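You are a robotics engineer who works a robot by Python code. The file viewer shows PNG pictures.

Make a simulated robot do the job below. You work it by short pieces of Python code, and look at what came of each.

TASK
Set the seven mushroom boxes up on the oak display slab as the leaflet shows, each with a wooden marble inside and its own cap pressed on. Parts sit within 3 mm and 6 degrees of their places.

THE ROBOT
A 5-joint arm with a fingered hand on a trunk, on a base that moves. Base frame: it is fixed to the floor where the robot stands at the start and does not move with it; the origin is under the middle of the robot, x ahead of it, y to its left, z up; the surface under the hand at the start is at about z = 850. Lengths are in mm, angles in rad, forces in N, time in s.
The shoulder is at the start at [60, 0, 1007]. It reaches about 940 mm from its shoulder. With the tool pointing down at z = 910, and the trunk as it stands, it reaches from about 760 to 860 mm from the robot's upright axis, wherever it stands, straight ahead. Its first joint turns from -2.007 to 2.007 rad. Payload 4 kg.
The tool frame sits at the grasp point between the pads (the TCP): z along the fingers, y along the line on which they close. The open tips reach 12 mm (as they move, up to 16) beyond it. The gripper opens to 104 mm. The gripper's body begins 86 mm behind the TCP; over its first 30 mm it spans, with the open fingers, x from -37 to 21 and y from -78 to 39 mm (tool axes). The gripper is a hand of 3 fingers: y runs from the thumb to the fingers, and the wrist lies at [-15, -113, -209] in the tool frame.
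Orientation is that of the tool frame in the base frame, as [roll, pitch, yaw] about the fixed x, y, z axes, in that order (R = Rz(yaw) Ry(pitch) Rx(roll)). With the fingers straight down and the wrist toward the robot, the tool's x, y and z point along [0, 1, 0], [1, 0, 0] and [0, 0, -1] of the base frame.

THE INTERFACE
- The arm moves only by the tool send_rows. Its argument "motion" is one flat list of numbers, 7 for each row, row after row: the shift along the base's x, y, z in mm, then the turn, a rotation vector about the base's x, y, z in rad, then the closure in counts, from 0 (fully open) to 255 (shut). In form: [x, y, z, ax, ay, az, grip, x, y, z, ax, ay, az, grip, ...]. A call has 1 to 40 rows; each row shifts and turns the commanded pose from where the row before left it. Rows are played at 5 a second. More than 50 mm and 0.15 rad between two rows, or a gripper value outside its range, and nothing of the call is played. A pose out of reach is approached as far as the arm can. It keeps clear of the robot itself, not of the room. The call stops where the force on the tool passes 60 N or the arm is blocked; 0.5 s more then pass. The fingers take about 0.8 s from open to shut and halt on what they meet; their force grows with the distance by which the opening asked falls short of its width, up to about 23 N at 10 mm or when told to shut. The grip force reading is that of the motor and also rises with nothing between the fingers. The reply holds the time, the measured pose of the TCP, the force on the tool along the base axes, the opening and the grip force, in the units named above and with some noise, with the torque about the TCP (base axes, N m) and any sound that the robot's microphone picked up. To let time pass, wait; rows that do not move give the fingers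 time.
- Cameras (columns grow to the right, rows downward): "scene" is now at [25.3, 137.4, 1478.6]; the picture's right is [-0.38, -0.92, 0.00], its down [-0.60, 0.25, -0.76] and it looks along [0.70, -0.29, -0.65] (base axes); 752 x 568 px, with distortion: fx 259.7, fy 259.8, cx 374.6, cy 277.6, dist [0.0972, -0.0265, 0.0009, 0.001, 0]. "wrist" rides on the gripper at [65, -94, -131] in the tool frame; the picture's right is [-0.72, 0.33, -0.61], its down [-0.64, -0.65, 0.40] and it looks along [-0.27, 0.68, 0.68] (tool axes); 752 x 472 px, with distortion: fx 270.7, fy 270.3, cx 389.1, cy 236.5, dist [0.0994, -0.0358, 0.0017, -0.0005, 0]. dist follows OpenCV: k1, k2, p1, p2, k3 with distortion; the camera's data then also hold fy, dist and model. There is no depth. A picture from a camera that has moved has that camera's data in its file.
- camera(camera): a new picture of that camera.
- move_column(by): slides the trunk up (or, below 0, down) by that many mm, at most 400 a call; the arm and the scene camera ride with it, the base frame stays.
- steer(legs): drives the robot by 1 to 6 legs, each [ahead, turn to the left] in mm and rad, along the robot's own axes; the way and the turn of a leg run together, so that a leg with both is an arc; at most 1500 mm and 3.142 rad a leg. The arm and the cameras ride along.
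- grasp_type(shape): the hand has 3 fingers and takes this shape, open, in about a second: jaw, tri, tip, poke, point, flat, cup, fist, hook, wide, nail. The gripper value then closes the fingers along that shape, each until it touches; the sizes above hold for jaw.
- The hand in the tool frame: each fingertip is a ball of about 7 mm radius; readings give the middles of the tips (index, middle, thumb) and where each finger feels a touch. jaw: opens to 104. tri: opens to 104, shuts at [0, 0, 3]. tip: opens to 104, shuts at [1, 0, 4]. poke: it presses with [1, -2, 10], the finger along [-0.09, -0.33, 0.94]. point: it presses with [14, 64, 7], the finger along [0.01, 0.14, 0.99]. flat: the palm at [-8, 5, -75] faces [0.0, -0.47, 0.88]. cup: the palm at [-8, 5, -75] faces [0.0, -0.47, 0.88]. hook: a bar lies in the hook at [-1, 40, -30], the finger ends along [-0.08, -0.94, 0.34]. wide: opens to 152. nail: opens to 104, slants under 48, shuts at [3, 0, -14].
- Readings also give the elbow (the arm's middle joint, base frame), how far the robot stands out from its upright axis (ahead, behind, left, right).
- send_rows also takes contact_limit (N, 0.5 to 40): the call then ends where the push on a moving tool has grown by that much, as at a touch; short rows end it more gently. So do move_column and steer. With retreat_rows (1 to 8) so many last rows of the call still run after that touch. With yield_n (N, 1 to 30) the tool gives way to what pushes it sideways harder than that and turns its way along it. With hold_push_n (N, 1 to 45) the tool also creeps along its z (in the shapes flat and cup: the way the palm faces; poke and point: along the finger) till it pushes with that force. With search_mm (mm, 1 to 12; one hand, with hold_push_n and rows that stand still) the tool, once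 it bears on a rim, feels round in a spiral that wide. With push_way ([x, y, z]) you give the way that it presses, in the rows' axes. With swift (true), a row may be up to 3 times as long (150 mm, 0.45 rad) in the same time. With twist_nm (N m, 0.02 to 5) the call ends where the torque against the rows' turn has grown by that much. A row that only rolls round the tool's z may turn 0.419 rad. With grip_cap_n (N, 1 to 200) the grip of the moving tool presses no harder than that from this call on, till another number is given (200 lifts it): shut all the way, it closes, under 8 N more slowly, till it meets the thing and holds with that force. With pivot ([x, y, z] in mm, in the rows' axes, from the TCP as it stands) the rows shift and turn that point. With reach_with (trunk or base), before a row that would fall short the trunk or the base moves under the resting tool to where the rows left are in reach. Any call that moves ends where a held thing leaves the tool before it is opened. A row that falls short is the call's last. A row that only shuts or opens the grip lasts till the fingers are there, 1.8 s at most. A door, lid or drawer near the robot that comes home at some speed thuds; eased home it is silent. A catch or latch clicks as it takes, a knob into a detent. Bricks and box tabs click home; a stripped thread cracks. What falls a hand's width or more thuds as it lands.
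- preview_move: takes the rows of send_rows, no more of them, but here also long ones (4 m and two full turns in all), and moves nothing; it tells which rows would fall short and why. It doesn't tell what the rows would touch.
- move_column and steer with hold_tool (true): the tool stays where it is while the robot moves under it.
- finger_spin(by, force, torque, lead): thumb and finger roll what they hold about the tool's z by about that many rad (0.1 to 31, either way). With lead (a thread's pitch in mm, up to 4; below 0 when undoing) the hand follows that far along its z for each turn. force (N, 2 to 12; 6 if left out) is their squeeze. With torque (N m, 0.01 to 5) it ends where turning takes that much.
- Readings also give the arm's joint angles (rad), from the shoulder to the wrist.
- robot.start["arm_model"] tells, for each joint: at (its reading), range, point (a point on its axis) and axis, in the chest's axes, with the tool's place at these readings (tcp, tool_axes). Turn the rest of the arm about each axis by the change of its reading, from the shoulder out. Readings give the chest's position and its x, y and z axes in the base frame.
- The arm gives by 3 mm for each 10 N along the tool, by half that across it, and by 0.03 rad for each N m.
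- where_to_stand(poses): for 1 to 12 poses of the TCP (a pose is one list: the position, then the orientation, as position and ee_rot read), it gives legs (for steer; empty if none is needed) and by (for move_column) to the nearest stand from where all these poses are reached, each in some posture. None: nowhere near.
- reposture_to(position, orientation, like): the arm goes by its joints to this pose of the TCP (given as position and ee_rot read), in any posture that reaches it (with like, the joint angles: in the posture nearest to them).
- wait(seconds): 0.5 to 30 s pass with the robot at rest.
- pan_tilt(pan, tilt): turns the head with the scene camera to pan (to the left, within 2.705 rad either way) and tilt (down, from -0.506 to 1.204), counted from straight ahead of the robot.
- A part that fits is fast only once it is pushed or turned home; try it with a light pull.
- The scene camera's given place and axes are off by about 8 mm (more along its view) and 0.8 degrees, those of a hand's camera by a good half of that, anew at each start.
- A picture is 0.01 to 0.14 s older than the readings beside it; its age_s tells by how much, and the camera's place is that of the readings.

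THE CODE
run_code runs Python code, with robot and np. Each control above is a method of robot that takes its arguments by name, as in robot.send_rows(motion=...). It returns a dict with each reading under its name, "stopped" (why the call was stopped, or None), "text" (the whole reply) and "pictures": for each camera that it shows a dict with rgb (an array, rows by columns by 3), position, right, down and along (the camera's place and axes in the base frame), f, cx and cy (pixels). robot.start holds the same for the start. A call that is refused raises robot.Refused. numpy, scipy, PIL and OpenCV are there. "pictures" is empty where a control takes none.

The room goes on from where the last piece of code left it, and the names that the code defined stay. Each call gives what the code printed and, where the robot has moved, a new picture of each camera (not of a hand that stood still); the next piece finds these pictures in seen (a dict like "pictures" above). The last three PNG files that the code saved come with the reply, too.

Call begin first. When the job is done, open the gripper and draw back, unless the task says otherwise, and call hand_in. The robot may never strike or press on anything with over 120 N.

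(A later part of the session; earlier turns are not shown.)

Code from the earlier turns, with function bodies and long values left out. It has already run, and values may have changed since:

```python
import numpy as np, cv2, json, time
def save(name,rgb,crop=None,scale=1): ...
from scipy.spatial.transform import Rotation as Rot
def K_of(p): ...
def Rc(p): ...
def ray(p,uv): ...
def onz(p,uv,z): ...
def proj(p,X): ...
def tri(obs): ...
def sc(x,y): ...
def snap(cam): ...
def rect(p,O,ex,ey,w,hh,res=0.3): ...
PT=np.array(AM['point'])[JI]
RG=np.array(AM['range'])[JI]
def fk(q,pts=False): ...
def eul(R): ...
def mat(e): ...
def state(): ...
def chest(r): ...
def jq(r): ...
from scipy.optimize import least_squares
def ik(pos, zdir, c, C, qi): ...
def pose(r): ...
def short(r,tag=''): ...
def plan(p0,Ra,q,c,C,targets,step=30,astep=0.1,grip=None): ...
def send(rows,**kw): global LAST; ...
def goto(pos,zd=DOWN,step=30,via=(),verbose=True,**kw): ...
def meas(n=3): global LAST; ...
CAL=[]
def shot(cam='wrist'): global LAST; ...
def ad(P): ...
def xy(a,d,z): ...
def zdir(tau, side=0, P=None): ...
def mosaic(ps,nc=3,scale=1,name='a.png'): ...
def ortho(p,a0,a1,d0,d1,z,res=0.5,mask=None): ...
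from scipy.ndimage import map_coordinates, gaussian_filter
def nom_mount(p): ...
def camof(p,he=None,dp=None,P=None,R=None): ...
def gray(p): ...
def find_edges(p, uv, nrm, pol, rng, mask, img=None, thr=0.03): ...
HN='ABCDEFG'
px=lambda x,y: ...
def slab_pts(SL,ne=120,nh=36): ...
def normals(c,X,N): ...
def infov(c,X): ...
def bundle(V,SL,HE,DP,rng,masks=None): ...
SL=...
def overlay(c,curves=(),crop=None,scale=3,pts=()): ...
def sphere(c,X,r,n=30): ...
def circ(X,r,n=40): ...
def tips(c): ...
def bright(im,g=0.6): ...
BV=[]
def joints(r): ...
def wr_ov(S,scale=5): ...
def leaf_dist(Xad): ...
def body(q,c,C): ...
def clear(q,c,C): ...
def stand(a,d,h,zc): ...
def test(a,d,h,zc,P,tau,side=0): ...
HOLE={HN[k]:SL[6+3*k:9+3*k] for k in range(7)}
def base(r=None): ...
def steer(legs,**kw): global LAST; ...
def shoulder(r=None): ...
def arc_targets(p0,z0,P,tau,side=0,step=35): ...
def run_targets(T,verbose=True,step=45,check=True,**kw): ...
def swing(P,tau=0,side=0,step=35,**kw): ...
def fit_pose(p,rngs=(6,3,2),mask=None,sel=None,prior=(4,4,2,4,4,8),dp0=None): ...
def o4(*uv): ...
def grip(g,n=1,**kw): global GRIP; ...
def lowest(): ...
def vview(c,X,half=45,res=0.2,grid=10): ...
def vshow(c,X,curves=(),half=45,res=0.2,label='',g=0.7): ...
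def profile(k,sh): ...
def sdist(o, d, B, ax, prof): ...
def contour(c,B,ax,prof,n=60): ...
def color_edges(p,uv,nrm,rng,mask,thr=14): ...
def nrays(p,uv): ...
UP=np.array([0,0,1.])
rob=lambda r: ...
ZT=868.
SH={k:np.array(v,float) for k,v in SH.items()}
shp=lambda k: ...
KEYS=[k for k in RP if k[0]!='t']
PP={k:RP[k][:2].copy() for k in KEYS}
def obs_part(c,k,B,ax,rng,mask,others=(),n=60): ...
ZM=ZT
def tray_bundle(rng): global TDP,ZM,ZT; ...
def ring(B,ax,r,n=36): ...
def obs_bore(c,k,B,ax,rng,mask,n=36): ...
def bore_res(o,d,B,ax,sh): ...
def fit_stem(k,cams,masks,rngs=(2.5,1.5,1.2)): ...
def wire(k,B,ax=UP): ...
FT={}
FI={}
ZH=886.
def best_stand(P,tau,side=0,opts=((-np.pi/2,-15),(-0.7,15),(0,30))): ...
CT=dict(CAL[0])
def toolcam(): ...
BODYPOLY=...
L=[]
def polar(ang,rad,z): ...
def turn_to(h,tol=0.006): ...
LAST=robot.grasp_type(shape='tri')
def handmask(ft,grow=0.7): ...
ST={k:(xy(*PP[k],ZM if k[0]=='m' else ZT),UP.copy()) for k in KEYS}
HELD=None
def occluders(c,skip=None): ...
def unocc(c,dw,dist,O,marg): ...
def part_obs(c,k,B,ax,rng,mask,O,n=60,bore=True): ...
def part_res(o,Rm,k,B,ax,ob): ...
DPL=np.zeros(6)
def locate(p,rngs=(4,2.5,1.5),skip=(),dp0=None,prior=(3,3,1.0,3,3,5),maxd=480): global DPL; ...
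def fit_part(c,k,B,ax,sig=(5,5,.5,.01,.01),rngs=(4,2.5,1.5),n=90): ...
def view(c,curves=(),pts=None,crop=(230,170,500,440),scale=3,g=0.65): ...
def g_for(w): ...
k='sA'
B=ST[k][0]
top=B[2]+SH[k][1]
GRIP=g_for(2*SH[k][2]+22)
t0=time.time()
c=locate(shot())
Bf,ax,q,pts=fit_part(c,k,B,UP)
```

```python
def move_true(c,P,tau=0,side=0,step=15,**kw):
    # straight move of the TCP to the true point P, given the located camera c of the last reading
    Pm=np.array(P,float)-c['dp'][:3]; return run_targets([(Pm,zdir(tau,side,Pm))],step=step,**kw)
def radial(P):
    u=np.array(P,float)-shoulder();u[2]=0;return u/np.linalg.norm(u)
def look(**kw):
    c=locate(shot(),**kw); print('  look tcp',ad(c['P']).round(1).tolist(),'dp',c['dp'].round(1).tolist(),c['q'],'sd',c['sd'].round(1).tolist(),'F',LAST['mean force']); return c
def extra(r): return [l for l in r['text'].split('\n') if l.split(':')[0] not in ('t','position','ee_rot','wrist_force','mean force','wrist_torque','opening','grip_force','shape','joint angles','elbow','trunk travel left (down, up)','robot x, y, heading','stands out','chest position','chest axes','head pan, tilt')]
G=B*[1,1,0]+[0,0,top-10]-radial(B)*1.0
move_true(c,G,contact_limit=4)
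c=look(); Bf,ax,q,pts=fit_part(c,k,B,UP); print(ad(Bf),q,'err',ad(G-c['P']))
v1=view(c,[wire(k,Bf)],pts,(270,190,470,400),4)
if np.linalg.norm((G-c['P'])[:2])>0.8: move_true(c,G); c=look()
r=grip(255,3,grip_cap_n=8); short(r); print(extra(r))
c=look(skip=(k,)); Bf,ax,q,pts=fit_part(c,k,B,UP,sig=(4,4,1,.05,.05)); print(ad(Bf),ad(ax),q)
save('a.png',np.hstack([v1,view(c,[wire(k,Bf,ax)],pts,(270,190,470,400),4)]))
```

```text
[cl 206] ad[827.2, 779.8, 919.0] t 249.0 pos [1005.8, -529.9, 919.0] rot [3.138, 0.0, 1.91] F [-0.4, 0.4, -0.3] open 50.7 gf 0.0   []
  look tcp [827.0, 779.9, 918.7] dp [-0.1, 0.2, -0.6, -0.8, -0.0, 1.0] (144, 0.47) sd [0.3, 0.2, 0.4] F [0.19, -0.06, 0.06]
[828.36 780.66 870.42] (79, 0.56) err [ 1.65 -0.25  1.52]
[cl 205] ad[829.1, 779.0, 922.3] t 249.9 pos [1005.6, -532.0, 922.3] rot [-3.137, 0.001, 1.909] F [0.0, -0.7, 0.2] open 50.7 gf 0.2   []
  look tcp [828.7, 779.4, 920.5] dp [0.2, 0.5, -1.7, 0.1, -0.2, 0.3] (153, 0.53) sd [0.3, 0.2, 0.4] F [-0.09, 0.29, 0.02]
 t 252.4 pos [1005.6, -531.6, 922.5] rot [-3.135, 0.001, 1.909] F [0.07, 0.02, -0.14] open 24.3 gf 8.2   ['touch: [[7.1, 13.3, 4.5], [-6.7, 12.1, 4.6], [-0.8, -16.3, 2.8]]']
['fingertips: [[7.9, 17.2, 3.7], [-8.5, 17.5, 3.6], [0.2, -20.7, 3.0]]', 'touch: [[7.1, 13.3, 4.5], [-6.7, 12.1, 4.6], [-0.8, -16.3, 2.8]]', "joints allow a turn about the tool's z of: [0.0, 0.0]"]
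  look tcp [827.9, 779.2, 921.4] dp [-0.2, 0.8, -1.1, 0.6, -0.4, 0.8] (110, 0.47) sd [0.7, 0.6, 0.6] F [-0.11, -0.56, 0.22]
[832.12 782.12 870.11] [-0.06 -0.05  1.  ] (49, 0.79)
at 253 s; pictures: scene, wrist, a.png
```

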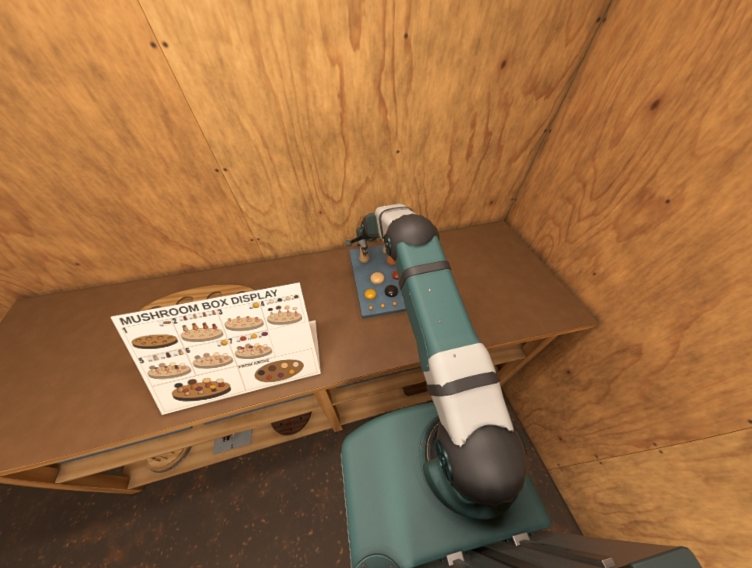

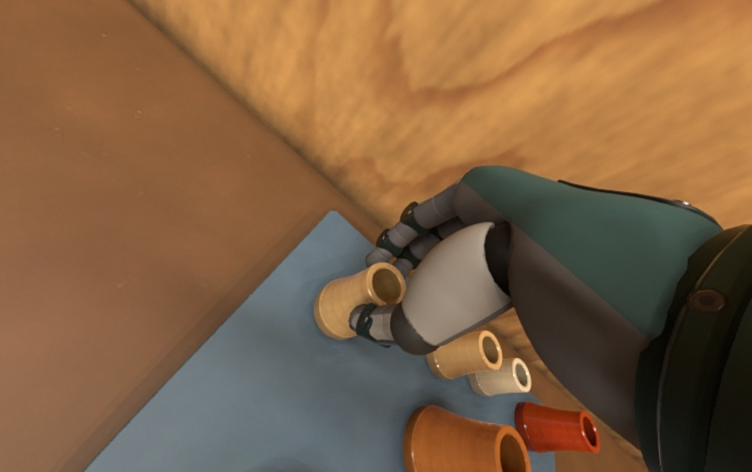

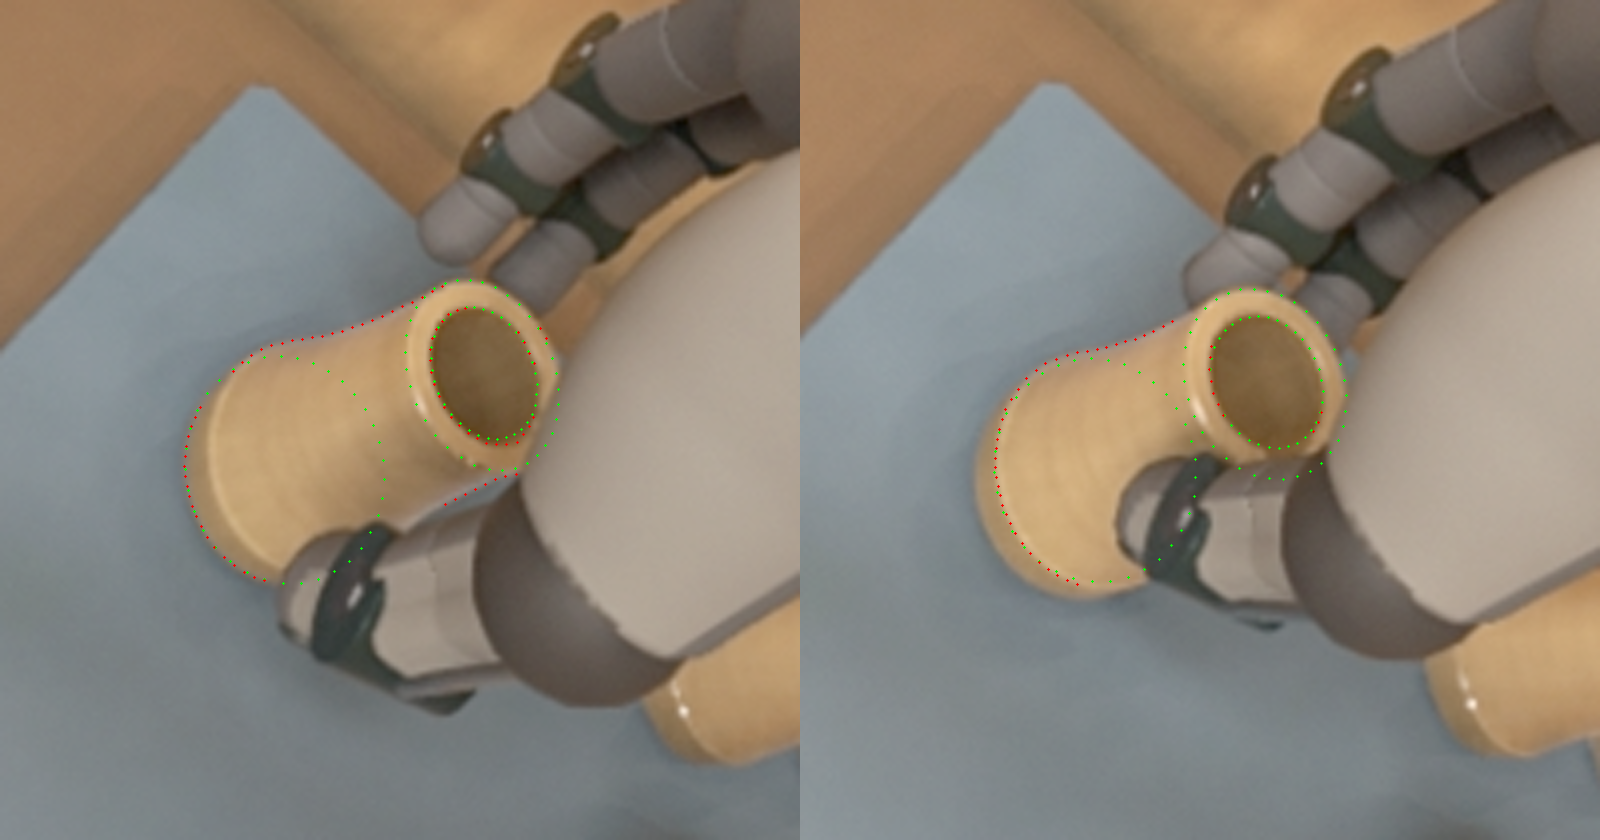

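```python
def color_edges(p,uv,nrm,rng,mask,thr=9):
    from scipy.ndimage import gaussian_filter1d
    if 'cf' not in p:
        a=p['rgb'].astype(float); p['cf']=np.stack([a[...,0]-a[...,2],(a[...,0]+a[...,2])/2-a[...,1],0.45*a.mean(2)],-1)
    im=p['cf']; ts=np.arange(-rng-1,rng+1.01,0.25); S=uv[:,None,:]+ts[None,:,None]*nrm[:,None,:]; tg=np.c_[-nrm[:,1],nrm[:,0]]
    v=np.stack([sum(map_coordinates(im[...,ch],[S[...,1]+k*tg[:,1:2],S[...,0]+k*tg[:,0:1]],order=1,mode='nearest') for k in(-0.6,0,0.6))/3 for ch in range(3)],-1)
    m=map_coordinates(mask,[S[...,1],S[...,0]],order=0,cval=0).min(1)>0
    d=gaussian_filter1d(np.linalg.norm(v[:,6:]-v[:,:-6],axis=2),1.5,axis=1); tt=ts[3:-3]
    i=d.argmax(1); ok=m&(i>0)&(i<len(tt)-1)&(d.max(1)>thr)
    i=np.clip(i,1,len(tt)-2); k=np.arange(len(i)); a,b,c=d[k,i-1],d[k,i],d[k,i+1]
    off=tt[i]+0.25*0.5*(a-c)/np.minimum(a-2*b+c,-1e-9)
    return uv+off[:,None]*nrm,ok
Bf,ax,q,pts=fit_part(c,k,B,UP,sig=(4,4,1,.05,.05)); print(ad(Bf),ad(ax),q)
def set_held(c,k,B,ax):
    global HELD
    HELD=(k,c['R'].T@(B-c['P']),c['R'].T@ax); ST.pop(k,None); print('  held',k,HELD[1].round(1),HELD[2].round(3))
def held_world(c): return c['P']+c['R']@HELD[1],c['R']@HELD[2]
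def refit_held(c,sig=(2,2,1,.03,.03),rngs=(4,2.5,1.5),keep=True):
    k=HELD[0];B,ax=held_world(c); B,ax,q,pts=fit_part(c,k,B,ax,sig,rngs); print('  fit',q,'base',ad(B).round(1),'axis',ad(ax).round(3))
    if keep: set_held(c,k,B,ax)
    return B,ax,view(c,[wire(k,B,ax)],pts,(270,190,470,400),4)
set_held(c,k,Bf,ax)
v1=view(c,[wire(k,Bf,ax)],pts,(270,190,470,400),4)
move_true(c,c['P']+[0,0,25],step=8)
c=look(); B_,ax_,v2=refit_held(c); print(extra(LAST))
save('a.png',np.hstack([v1,v2]))
```

```text
[829.84 777.55 870.9 ] [-0.03  0.01  1.  ] (60, 0.61)
  held sA [-1.9 -1.3 50.5] [ 0.03  0.   -1.  ]
[cl 213] ad[830.2, 778.3, 948.2] t 254.1 pos [1005.3, -533.2, 948.2] rot [3.137, 0.003, 1.911] F [-0.2, 0.2, -1.6] open 24.2 gf 8.6   ['touch: [[7.4, 13.1, 3.5], [-6.8, 12.8, 4.6], [-1.3, -15.9, 2.9]]']
  look tcp [829.1, 778.2, 946.3] dp [-0.6, 1.3, -1.5, 1.5, 1.0, -0.6] (118, 0.43) sd [0.6, 0.6, 0.6] F [0.07, -0.26, -0.33]
  fit (60, 0.49) base [830.8 776.6 896.7] axis [-0.03 -0.01  1.  ]
  held sA [-1.7 -1.8 49.6] [ 0.03 -0.   -1.  ]
['fingertips: [[7.9, 17.2, 3.7], [-8.5, 17.5, 3.6], [0.2, -20.7, 3.0]]', 'touch: [[6.5, 12.9, 3.7], [-7.1, 12.4, 4.1], [-1.0, -15.7, 3.2]]']
at 255 s; pictures: scene, wrist, a.png
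```

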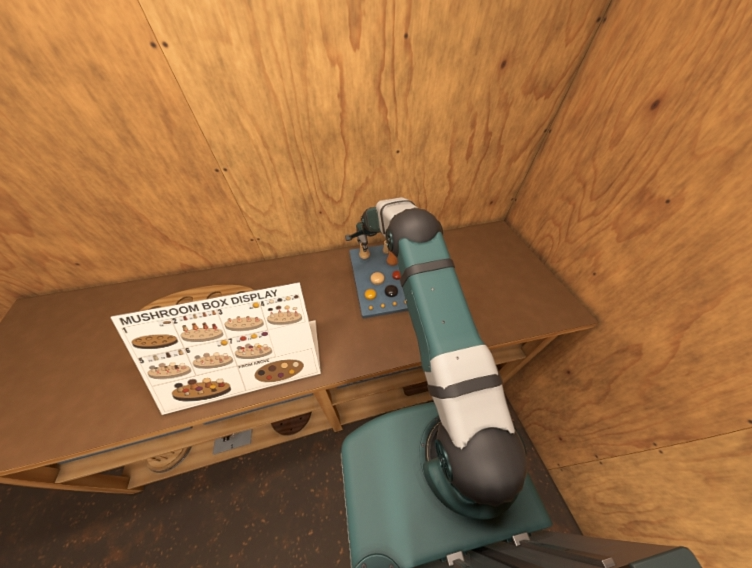

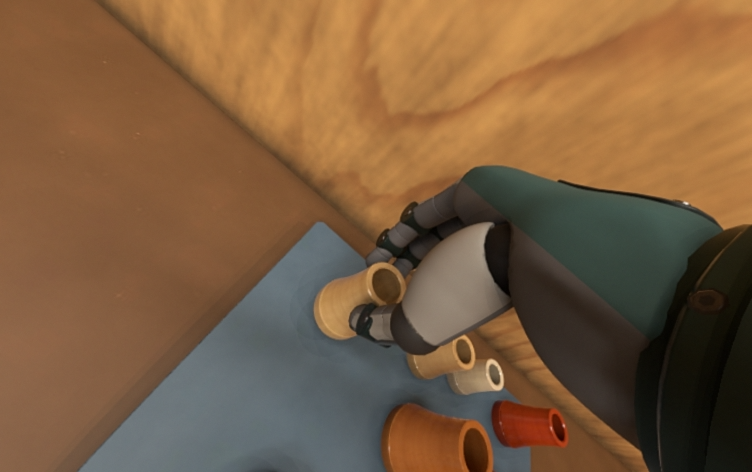

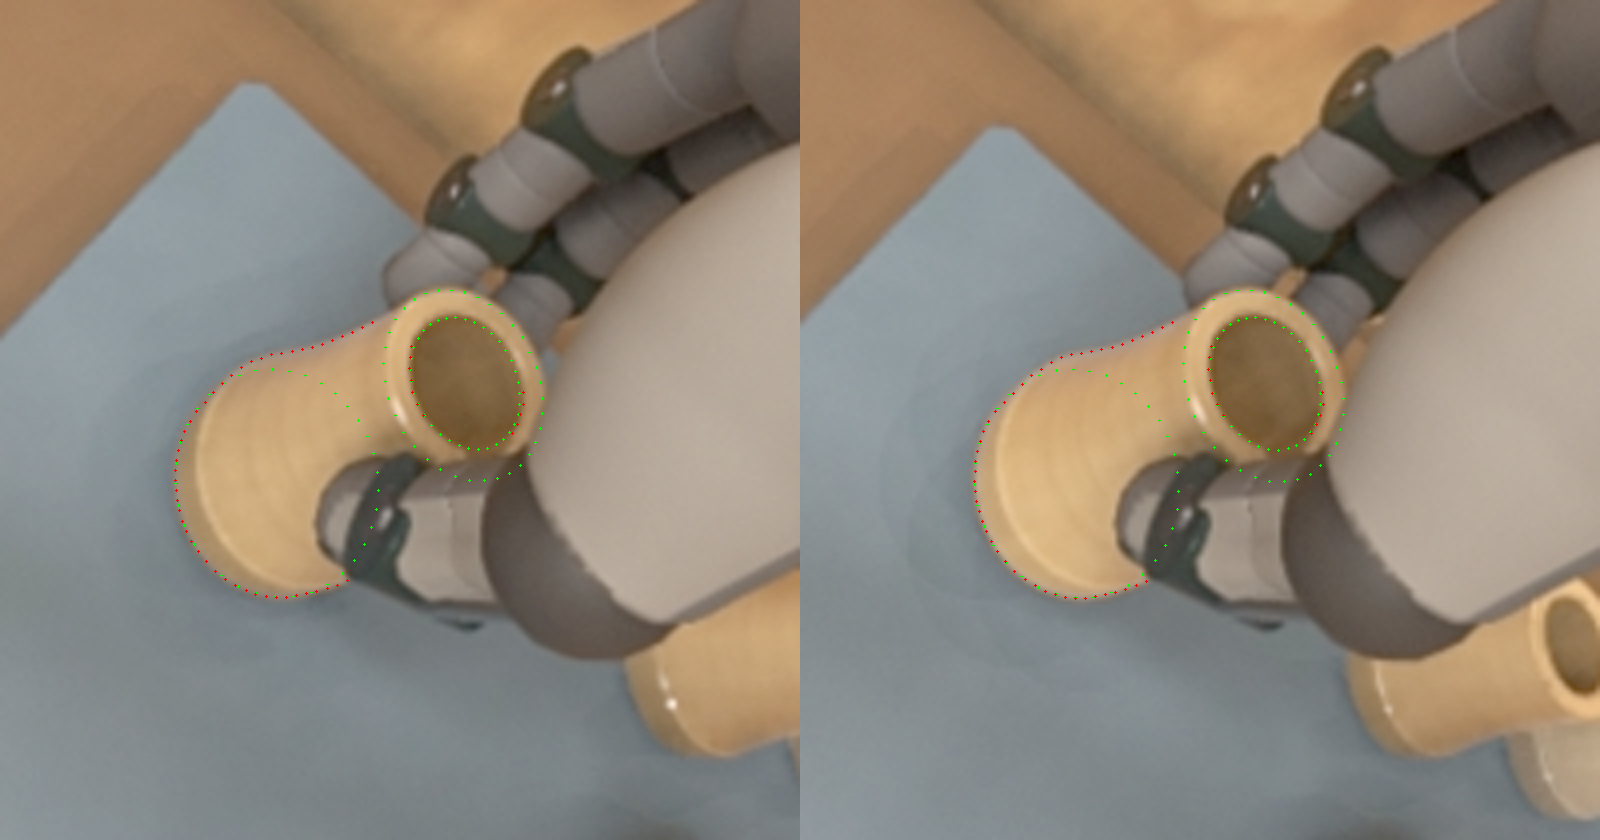

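```python
print('other bench leg',ad(onz(B_[2],[(444,147),(285,2)],0)))
DEP=-15
def column(zc):
    global LAST
    by=zc-LAST['chest position'][2]
    if abs(by)>8: LAST=robot.move_column(by=float(by)); print('column',LAST['chest position'],LAST['position'],LAST['stopped'] or '')
def drive_to(a):
    b=base(); assert LAST['position'][2]>1185
    da=a-b[0]
    if abs(da)<12: return
    h=-np.pi/2+np.clip(np.arctan((DEP-b[1])/da),-0.04,0.04) if abs(da)>200 else -np.pi/2
    for _ in range(3):
        if abs(h-base()[2])>0.005: steer([[0,h-base()[2]]])
    steer([[a-base()[0],0]])
    assert not LAST['stopped'] and base()[1]<8, base()
def rise(z,tau=0):
    P=np.array(LAST['position']); P[2]=z; return run_targets([(P,zdir(tau,0,P))],step=30)
rise(1010)
swing(polar(0,620,1230),step=30); swing(polar(np.pi/4,620,1230),step=30)
turn_to(-np.pi/2); swing(polar(np.pi/2,620,1230),step=30)
drive_to(-250)
robot.pan_tilt(pan=1.0,tilt=0.85)
c=look(); print(extra(LAST))
save('a.png',view(c,[wire(HELD[0],*held_world(c))],c['pts'],(0,0,752,472),2))
```

```text
Traceback (most recent call last):
  File "code34", line 2, in <module>
    print('other bench leg',ad(onz(B_[2],[(444,147),(285,2)],0)))
                               ~~~^^^^^^^^^^^^^^^^^^^^^^^^^^^^^
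  File "code2", line 13, in onz
    d=ray(p,uv); o=np.array(p['position'],float)
  File "code2", line 9, in ray
    n=cv2.undistortPointsIter(uv,K_of(p),np.array(p['dist']),None,None,(cv2.TERM_CRITERIA_COUNT|cv2.TERM_CRITERIA_EPS,100,1e-9)).reshape(-1,2)
                                 ~~~~^^^
  File "code2", line 3, in K_of
    def K_of(p): return np.array([[p['f'],0,p['cx']],[0,p.get('fy',p['f']),p['cy']],[0,0,1.]])
                                   ~^^^^^
IndexError: invalid index to scalar variable.
at 255 s; pictures: none, as the robot has not moved
```

```python
print('other bench leg',ad(onz(camof(BV[2]),[(444,147),(285,2)],0)))
DEP=-15
def column(zc):
    global LAST
    by=zc-LAST['chest position'][2]
    if abs(by)>8: LAST=robot.move_column(by=float(by)); print('column',LAST['chest position'],LAST['position'],LAST['stopped'] or '')
def drive_to(a):
    b=base(); assert LAST['position'][2]>1185
    da=a-b[0]
    if abs(da)<12: return
    h=-np.pi/2+np.clip(np.arctan((DEP-b[1])/da),-0.04,0.04) if abs(da)>200 else -np.pi/2
    for _ in range(3):
        if abs(h-base()[2])>0.005: steer([[0,h-base()[2]]])
    steer([[a-base()[0],0]])
    assert not LAST['stopped'] and base()[1]<8, base()
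def rise(z,tau=0):
    P=np.array(LAST['position']); P[2]=z; return run_targets([(P,zdir(tau,0,P))],step=30)
rise(1010)
swing(polar(0,620,1230),step=30); swing(polar(np.pi/4,620,1230),step=30)
turn_to(-np.pi/2); swing(polar(np.pi/2,620,1230),step=30)
drive_to(-250)
robot.pan_tilt(pan=1.0,tilt=0.85)
c=look(); print(extra(LAST))
save('a.png',view(c,[wire(HELD[0],*held_world(c))],c['pts'],(0,0,752,472),2))
```

```text
other bench leg [[-1280.61   681.16     0.  ]
 [-1427.47  -268.52     0.  ]]
[cl 218] ad[829.2, 778.8, 1009.8] t 255.7 pos [1005.5, -532.1, 1009.8] rot [-3.139, -0.002, 1.905] F [0.3, 0.0, -0.4] open 24.2 gf 8.0   ['touch: [[6.2, 12.9, 3.7], [-7.3, 13.0, 3.9], [-0.4, -16.6, 2.7]]']
[cl 218] ad[874.4, 666.4, 1227.8] t 258.0 pos [913.8, -611.3, 1227.8] rot [3.14, 0.003, 1.838] F [-0.2, -0.5, -0.9] open 24.3 gf 7.9   ['touch: [[6.3, 13.1, 3.8], [-7.4, 13.1, 4.6], [0.1, -16.6, 2.9]]']
[cl 94] ad[428.7, 501.8, 1230.7] t 262.7 pos [613.6, -243.0, 1230.7] rot [3.14, 0.0, 2.623] F [0.0, 0.0, -0.9] open 23.1 gf 8.1   ['touch: [[6.2, 13.0, 3.8], [-6.0, 12.3, 4.0], [-1.3, -16.5, 2.4]]']
steer [[0.0, -1.538]] -> [845.976, -10.688, -1.598]  [828.2, -1149.3, 1229.8] 266.9
[cl 324] ad[925.2, 607.2, 1229.3] t 270.8 pos [874.2, -678.6, 1229.3] rot [3.14, 0.003, 1.853] F [-0.3, 0.5, -0.3] open 22.7 gf 8.0   ['touch: [[8.1, 13.9, 4.1], [-8.3, 12.4, 3.7], [-0.6, -15.7, 2.7]]']
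steer [[0.0, 0.031]] -> [848.182, -11.655, -1.563]  [869.0, -658.3, 1230.6] 271.7
steer [[-1098.182, 0.0]] -> [-240.474, -31.481, -1.544]  [497.0, 377.5, 1230.2] 277.1
  look tcp [-195.8, 592.4, 1230.5] dp [-1.1, 2.1, 0.2, 0.9, -1.4, 0.9] (398, 0.57) sd [1.0, 0.8, 0.9] F [-0.1, -0.12, -0.09]
['fingertips: [[7.9, 17.2, 3.7], [-9.8, 18.0, 4.2], [1.8, -20.7, 2.7]]', 'touch: [[7.0, 12.8, 3.6], [-7.7, 14.4, 4.0], [-0.6, -15.6, 3.3]]']
at 279 s; pictures: scene, wrist, a.png
```

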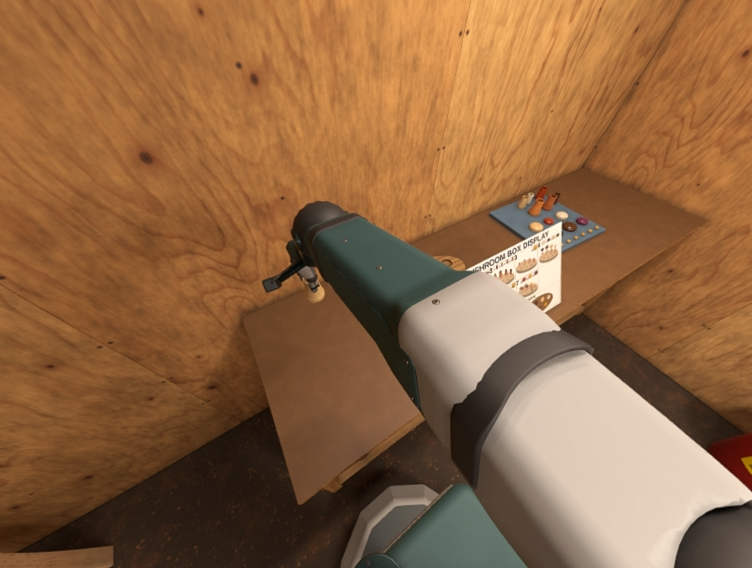

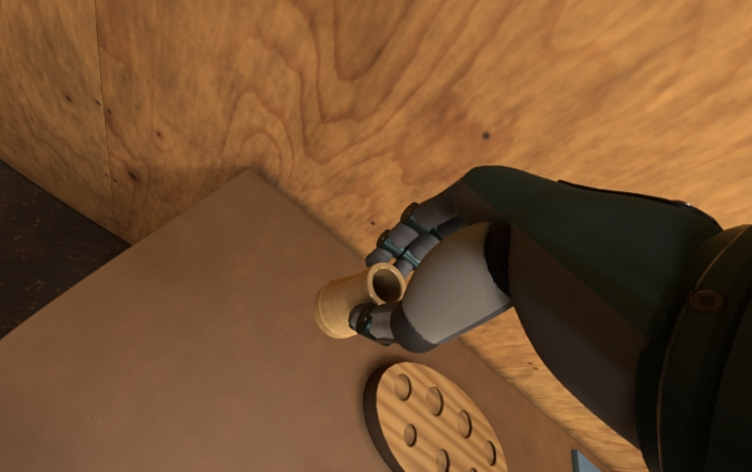

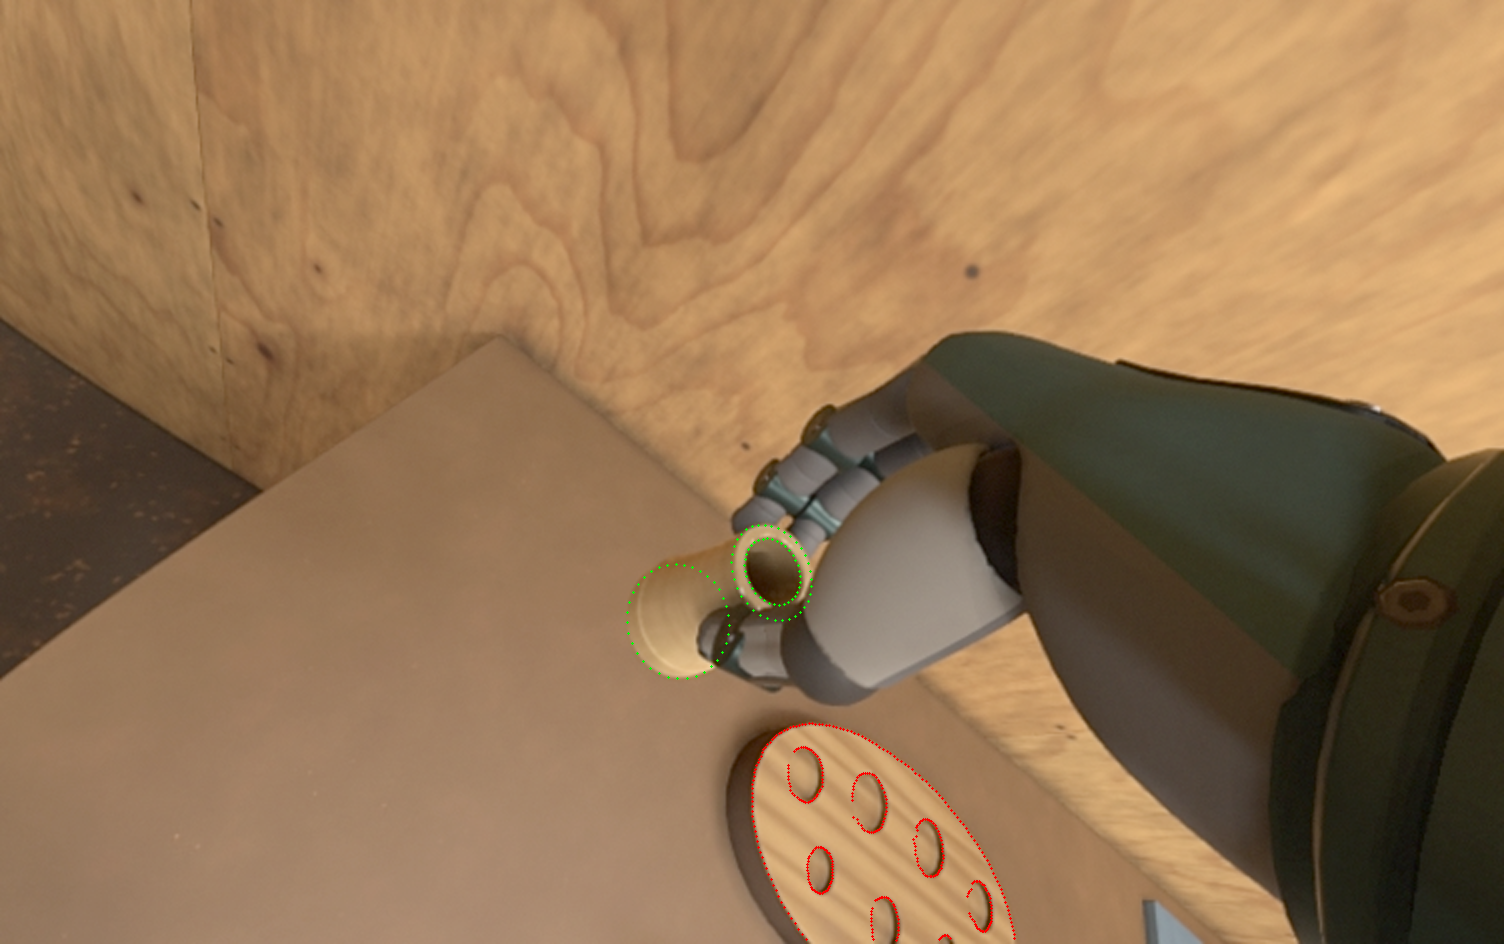

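```python
ZS=SL[0]
def hole(h,z): return xy(HOLE[h][0],HOLE[h][1],z)
def aim(Bw,axw=UP,dp=None):
    # TCP position and tool z that put the held part's base at Bw with its axis along axw
    c_,C_=chest(LAST); q=jq(LAST); dp=np.zeros(3) if dp is None else dp[:3]
    Bc=C_.T@(Bw-dp-c_); ac=C_.T@axw
    def f(q):
        p,R=fk(q); return np.r_[p+R@HELD[1]-Bc,300*(R@HELD[2]-ac)]
    u=Bc-PT[0]; qi=q.copy(); qi[0]=-np.arctan2(u[1],u[0])
    o=least_squares(f,np.clip(qi,RG[:,0]+1e-3,RG[:,1]-1e-3),bounds=(RG[:,0],RG[:,1])); p,R=fk(o.x)
    assert np.linalg.norm(o.fun)<1,('unreachable',o.fun)
    return c_+C_@p,(C_@R)[:,2]
def tilt_of(P,z):
    e=radial(P);l=np.array([-e[1],e[0],0]); return np.degrees(np.arctan2(-z@e,-z[2])),np.degrees(np.arctan2(z@l,-z[2]))
def held_to(Bw,c=None,step=15,**kw):
    P,z=aim(Bw,UP,None if c is None else c['dp']); return run_targets([(P,z)],step=step,**kw)
h='A'
swing(hole(h,1200),step=30)
held_to(hole(h,ZS+25),step=25)
c=look(); Bh,axh,v1=refit_held(c,sig=(1,1,.5,.02,.02),rngs=(2.5,1.5),keep=False)
print('model',ad(held_world(c)[0]),'hole',HOLE[h])
save('a.png',np.hstack([view(c,[wire(HELD[0],*held_world(c))],c['pts'],(200,190,600,472),840/282)[:840],v1]))
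```

```text
[cl 170] ad[92.5, 685.1, 1201.2] t 282.4 pos [678.1, 134.5, 1201.2] rot [-3.141, -0.001, 1.513] F [0.3, 0.1, -0.5] open 21.9 gf 7.6   ['touch: [[6.5, 13.3, 4.0], [-8.3, 13.7, 4.3], [-0.8, -15.9, 4.2]]']
[cl 97] ad[94.5, 687.8, 968.3] t 285.3 pos [681.3, 133.5, 968.3] rot [-3.138, -0.032, 1.466] F [-0.3, 0.0, -0.8] open 23.8 gf 8.1   ['touch: [[8.8, 13.2, 4.3], [-8.4, 13.9, 3.9], [-1.2, -15.4, 3.5]]']
  look tcp [93.8, 688.3, 967.5] dp [0.1, 0.7, -0.9, 3.3, 2.6, 1.7] (247, 0.85) sd [0.3, 0.2, 0.4] F [0.06, -0.05, -0.23]
  fit (52, 0.46) base [ 92.9 687.1 918. ] axis [0.01 0.   1.  ]
model [ 92.9  686.36 917.87] hole [ 94.41 685.69  22.61]
at 286 s; pictures: scene, wrist, a.png
```

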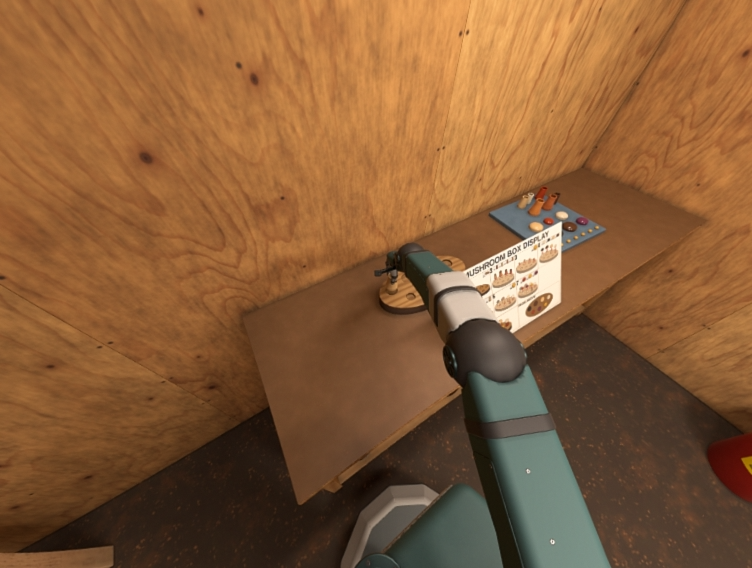

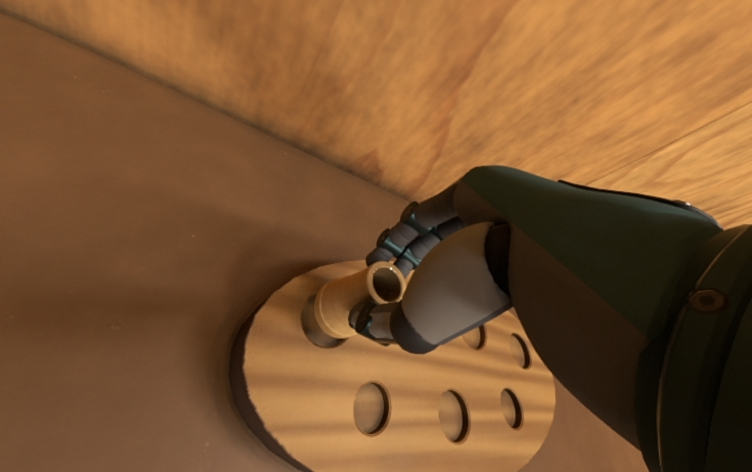

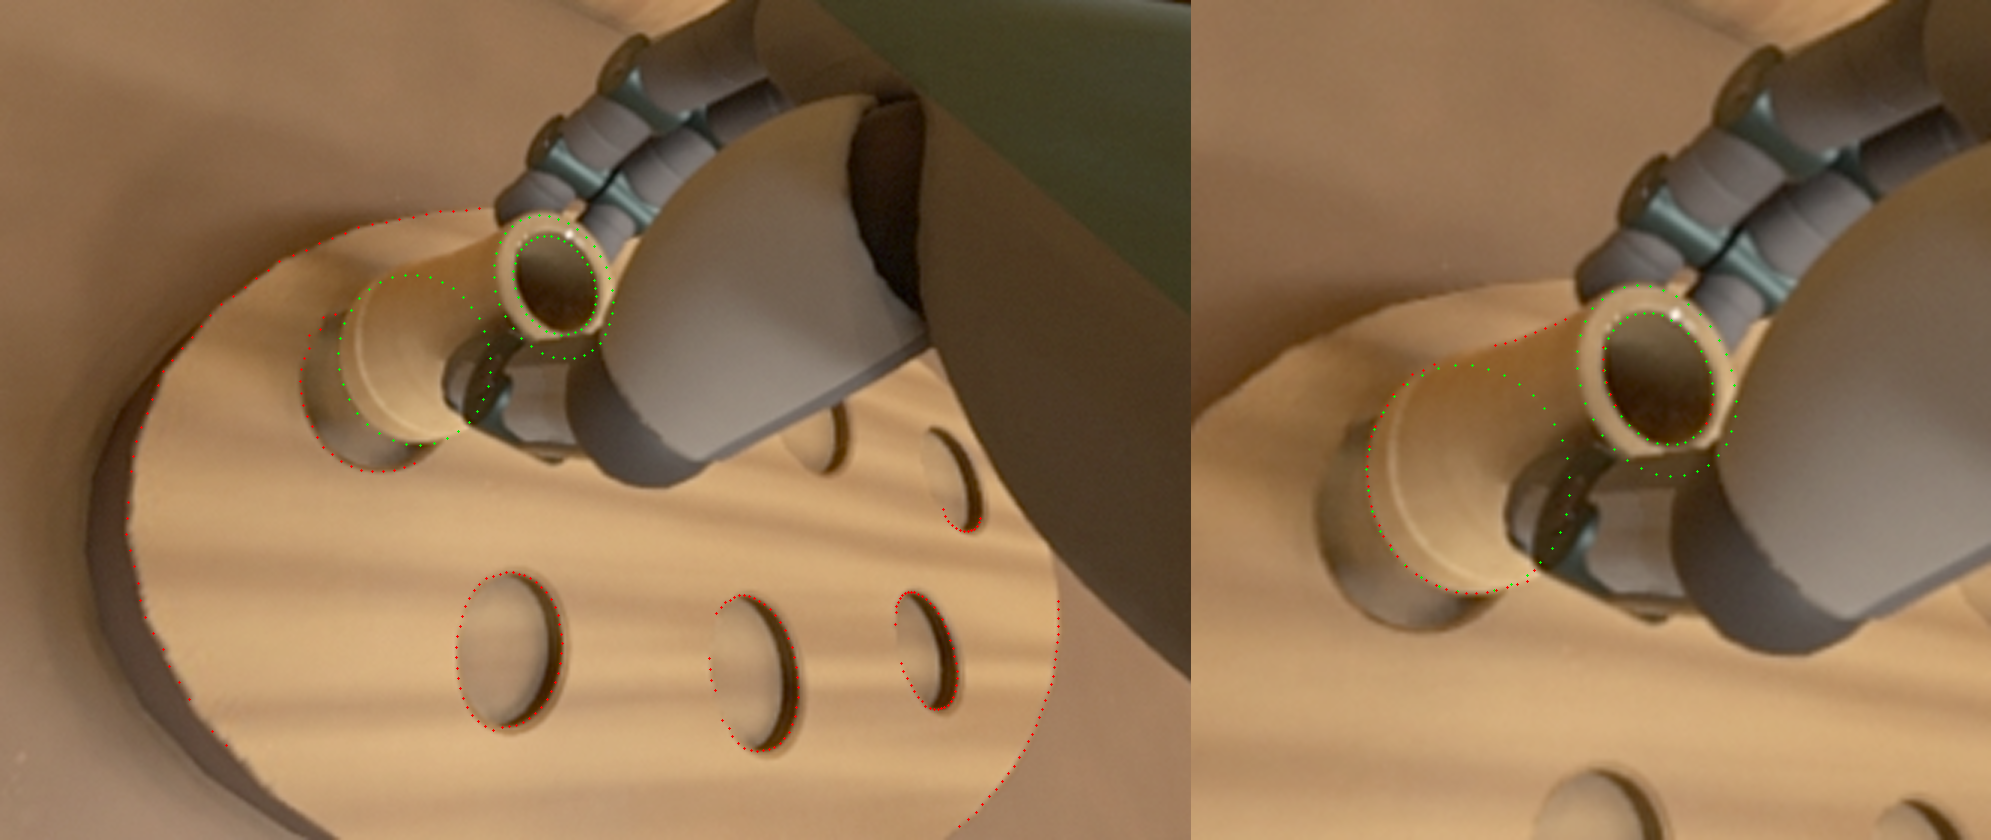

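```python
def centre(Bw,c,tol=0.6,n=4):
    for i in range(n):
        held_to(Bw,c,verbose=False); c=look(); e=held_world(c)[0]-Bw; print('   err',ad(e).round(1))
        if np.linalg.norm(e[:2])<tol: break
    return c
def down(dz,step=2,**kw):
    n=int(np.ceil(dz/step)); r=send([[0,0,-dz/n,0,0,0,GRIP]]*n,**kw); short(r); return r
c=centre(hole(h,ZS+4),c)
v1=view(c,[wire(HELD[0],*held_world(c)),circ(hole(h,ZS),HOLE[h][2])],None,(270,190,470,400),4)
r=down(16,1.5,contact_limit=3)
c=look(); print('base',ad(held_world(c)[0])); Bh,axh,v2=refit_held(c,sig=(1,1,1,.02,.02),rngs=(2.5,1.5),keep=False)
save('a.png',np.hstack([v1,v2]))
```

```text
look tcp [95.6, 687.3, 947.2] dp [-1.0, 2.0, -1.0, 2.8, 1.7, 3.4] (210, 0.87) sd [0.2, 0.2, 0.4] F [-0.29, 0.23, 0.91]
   err [ 0.4 -0.3  0.1]
 t 288.4 pos [681.8, 132.0, 947.1] rot [-3.138, -0.03, 1.466] F [-0.3, 0.6, 0.4] open 26.0 gf 7.8 STOP: stopped in row 3: the force on the tool changed by as much as was asked; the commanded pose now lies on the row's line, as far along as the tool got ['touch: [[6.9, 13.4, 3.3], [-9.0, 13.8, 3.1], [-1.5, -14.8, 3.7]]']
  look tcp [94.8, 687.5, 946.3] dp [-0.9, 1.1, -0.9, 3.2, 1.4, 4.1] (199, 0.87) sd [0.2, 0.2, 0.4] F [-0.68, 0.23, 0.64]
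base [ 93.96 685.62 896.65]
  fit (44, 0.6) base [ 93.9 686.  897.4] axis [0.01 0.   1.  ]
at 289 s; pictures: scene, wrist, a.png
```

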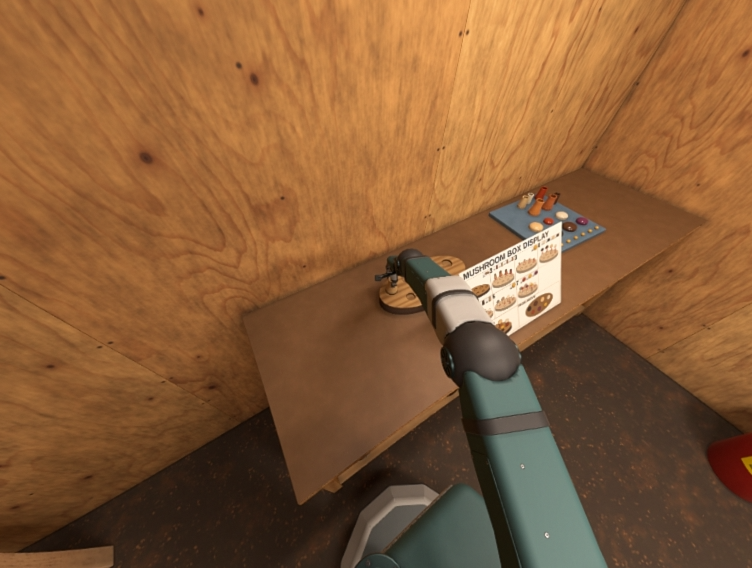

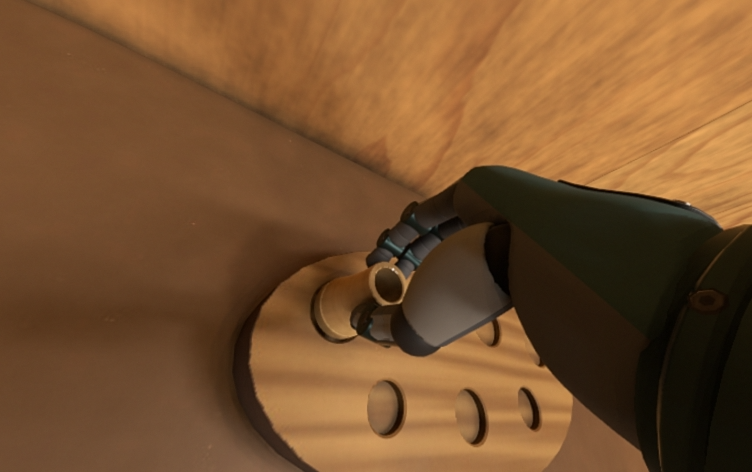

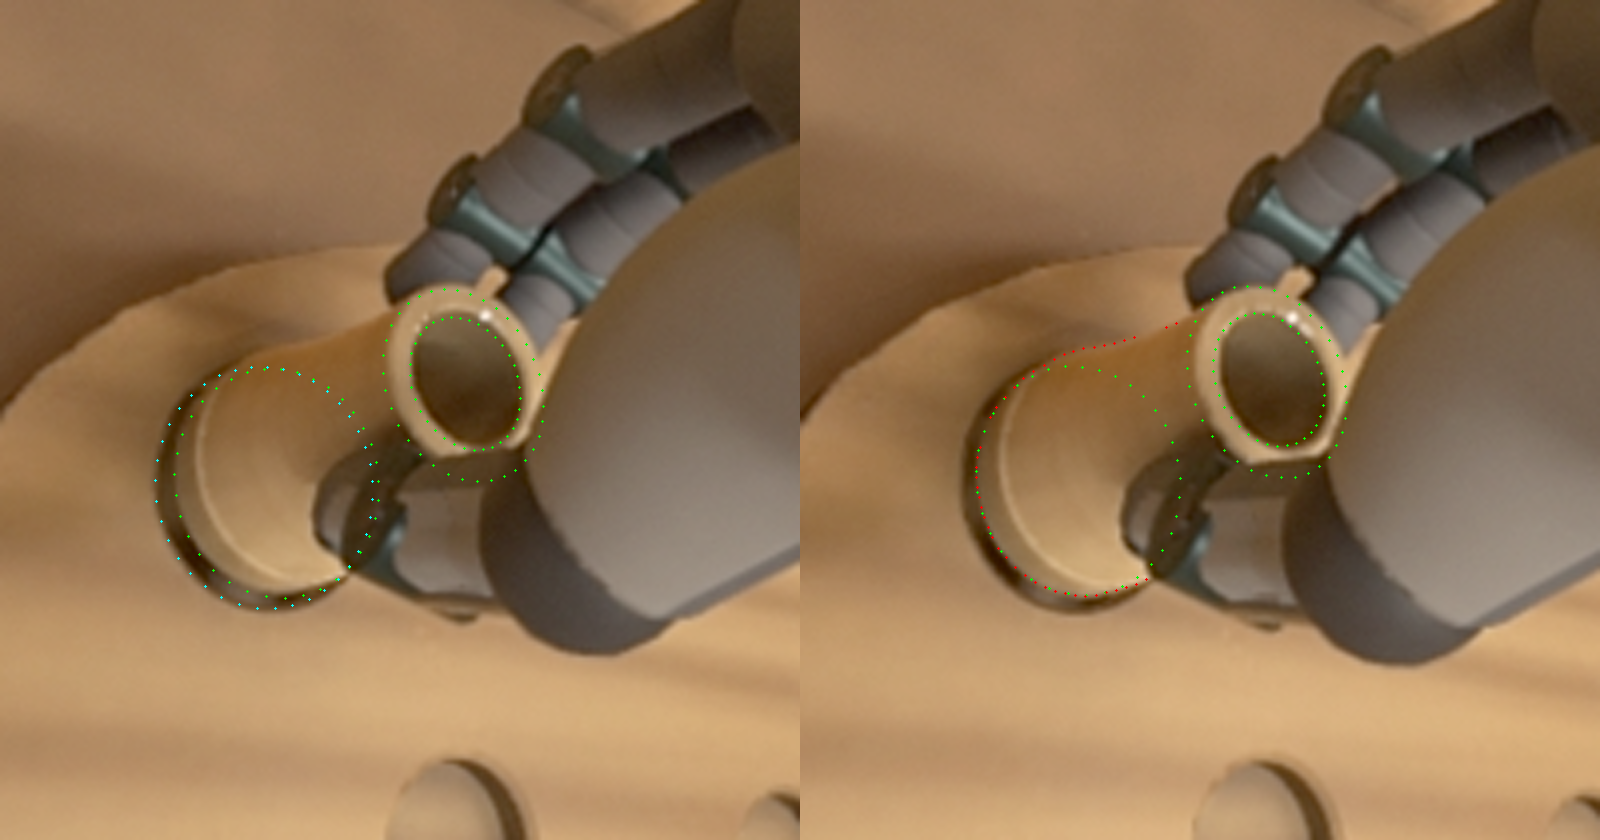

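```python
def force(t=1.0):
    global LAST
    LAST=robot.wait(seconds=t); return np.array(LAST['mean force'])
for i in range(8):
    r=send([[0,0,-1.5,0,0,0,GRIP]]); F=force(); print(LAST['position'],F,LAST['wrist_torque'],LAST['opening'],LAST['grip_force'])
    if F[2]>3.5: break
c=look(); print('base',ad(held_world(c)[0])); Bh,axh,v2=refit_held(c,sig=(1,1,1,.02,.02),rngs=(2.5,1.5),keep=False)
save('a.png',v2)
```

```text
[681.8, 132.4, 946.6] [-1.29  0.73  2.14] [0.02, -0.01, -0.02] 26.0 8.0
[683.0, 132.6, 945.3] [-2.8   0.87  5.51] [0.0, 0.05, 0.03] 26.3 8.4
  look tcp [94.5, 688.0, 944.9] dp [-1.5, 0.9, -0.4, 3.0, 1.5, 3.4] (198, 0.88) sd [0.2, 0.2, 0.4] F [-2.69, 0.75, 5.34]
base [ 93.73 686.11 895.21]
  fit (46, 0.61) base [ 94.  686.2 896. ] axis [0.01 0.01 1.  ]
at 292 s; pictures: scene, wrist, a.png
```

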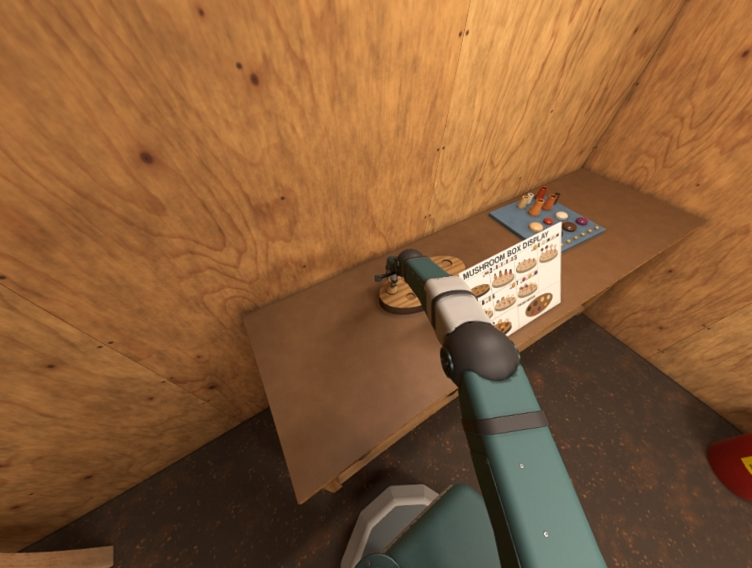

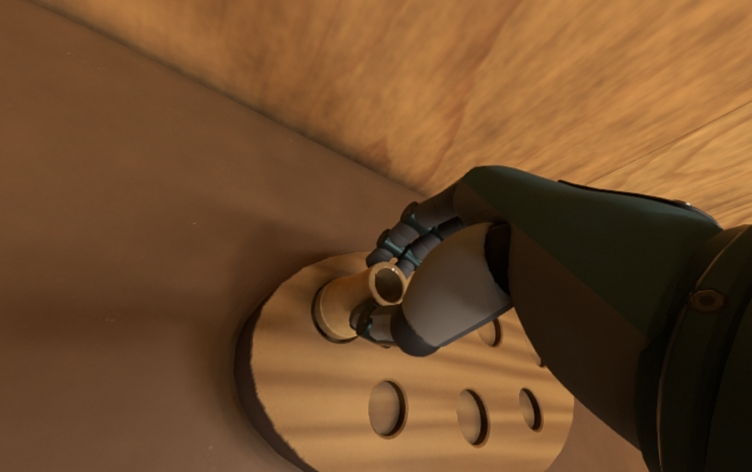

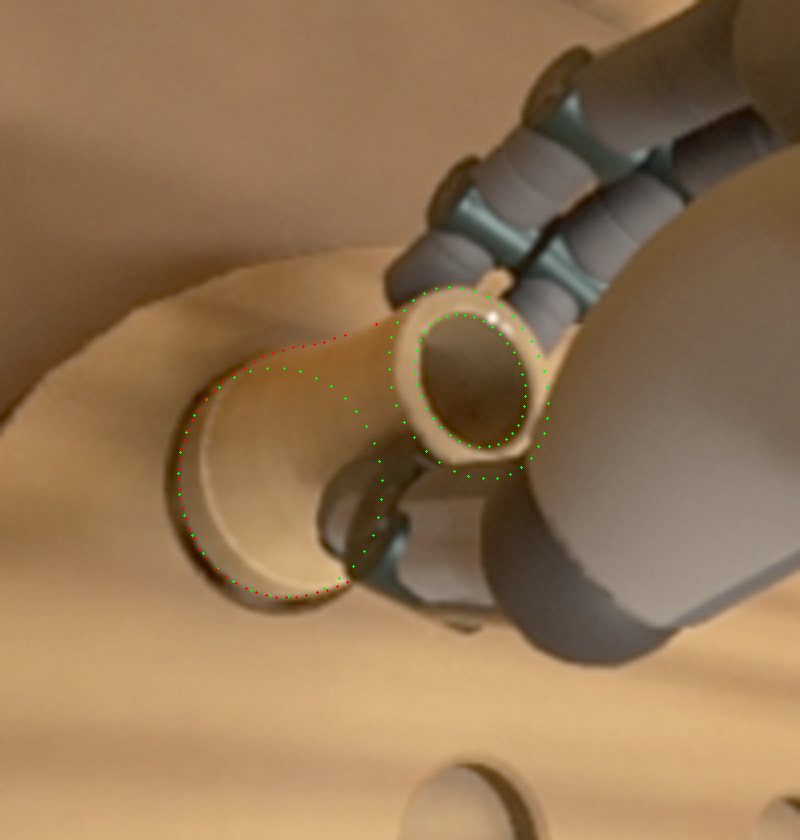

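```python
send([[-0.8,0.3,1.5,0,0,0,GRIP],[-0.7,0.3,1,0,0,0,GRIP]]); print(force(),LAST['position'])
for i in range(10):
    r=send([[0,0,-1.5,0,0,0,GRIP]]); F=force(); print(LAST['position'],F,LAST['wrist_torque'],LAST['opening'],LAST['grip_force'])
    if F[2]>3.5: break
c=look(); print('base',ad(held_world(c)[0])); Bh,axh,v2=refit_held(c,sig=(1,1,1,.02,.02),rngs=(2.5,1.5),keep=False)
save('a.png',v2)
```

```text
[-0.02 -0.12 -0.54] [681.0, 132.0, 946.1]
[681.8, 131.5, 943.9] [-0.18  0.11 -0.17] [0.0, -0.01, 0.02] 25.3 7.9
[680.0, 131.5, 943.8] [0.08 0.31 0.03] [0.01, 0.0, 0.04] 25.3 7.8
[680.0, 131.7, 941.1] [ 0.07  0.1  -0.39] [0.01, -0.01, -0.02] 25.3 8.0
[680.0, 131.0, 940.7] [ 0.42  0.16 -0.39] [0.01, 0.01, 0.02] 25.3 7.5
[679.4, 131.3, 939.9] [0.48 1.48 2.59] [0.0, -0.01, -0.06] 25.3 7.9
[679.6, 131.3, 939.3] [-0.13  1.88  5.24] [0.02, -0.05, -0.02] 25.3 7.7
  look tcp [93.7, 685.6, 938.5] dp [-0.6, 2.2, -0.8, 2.3, 1.2, 2.4] (188, 0.87) sd [0.2, 0.2, 0.4] F [0.2, 1.79, 5.0]
base [ 93.14 683.9  888.79]
  fit (42, 0.73) base [ 93.4 685.1 889.7] axis [ 0.   -0.01  1.  ]
at 304 s; pictures: scene, wrist, a.png
```

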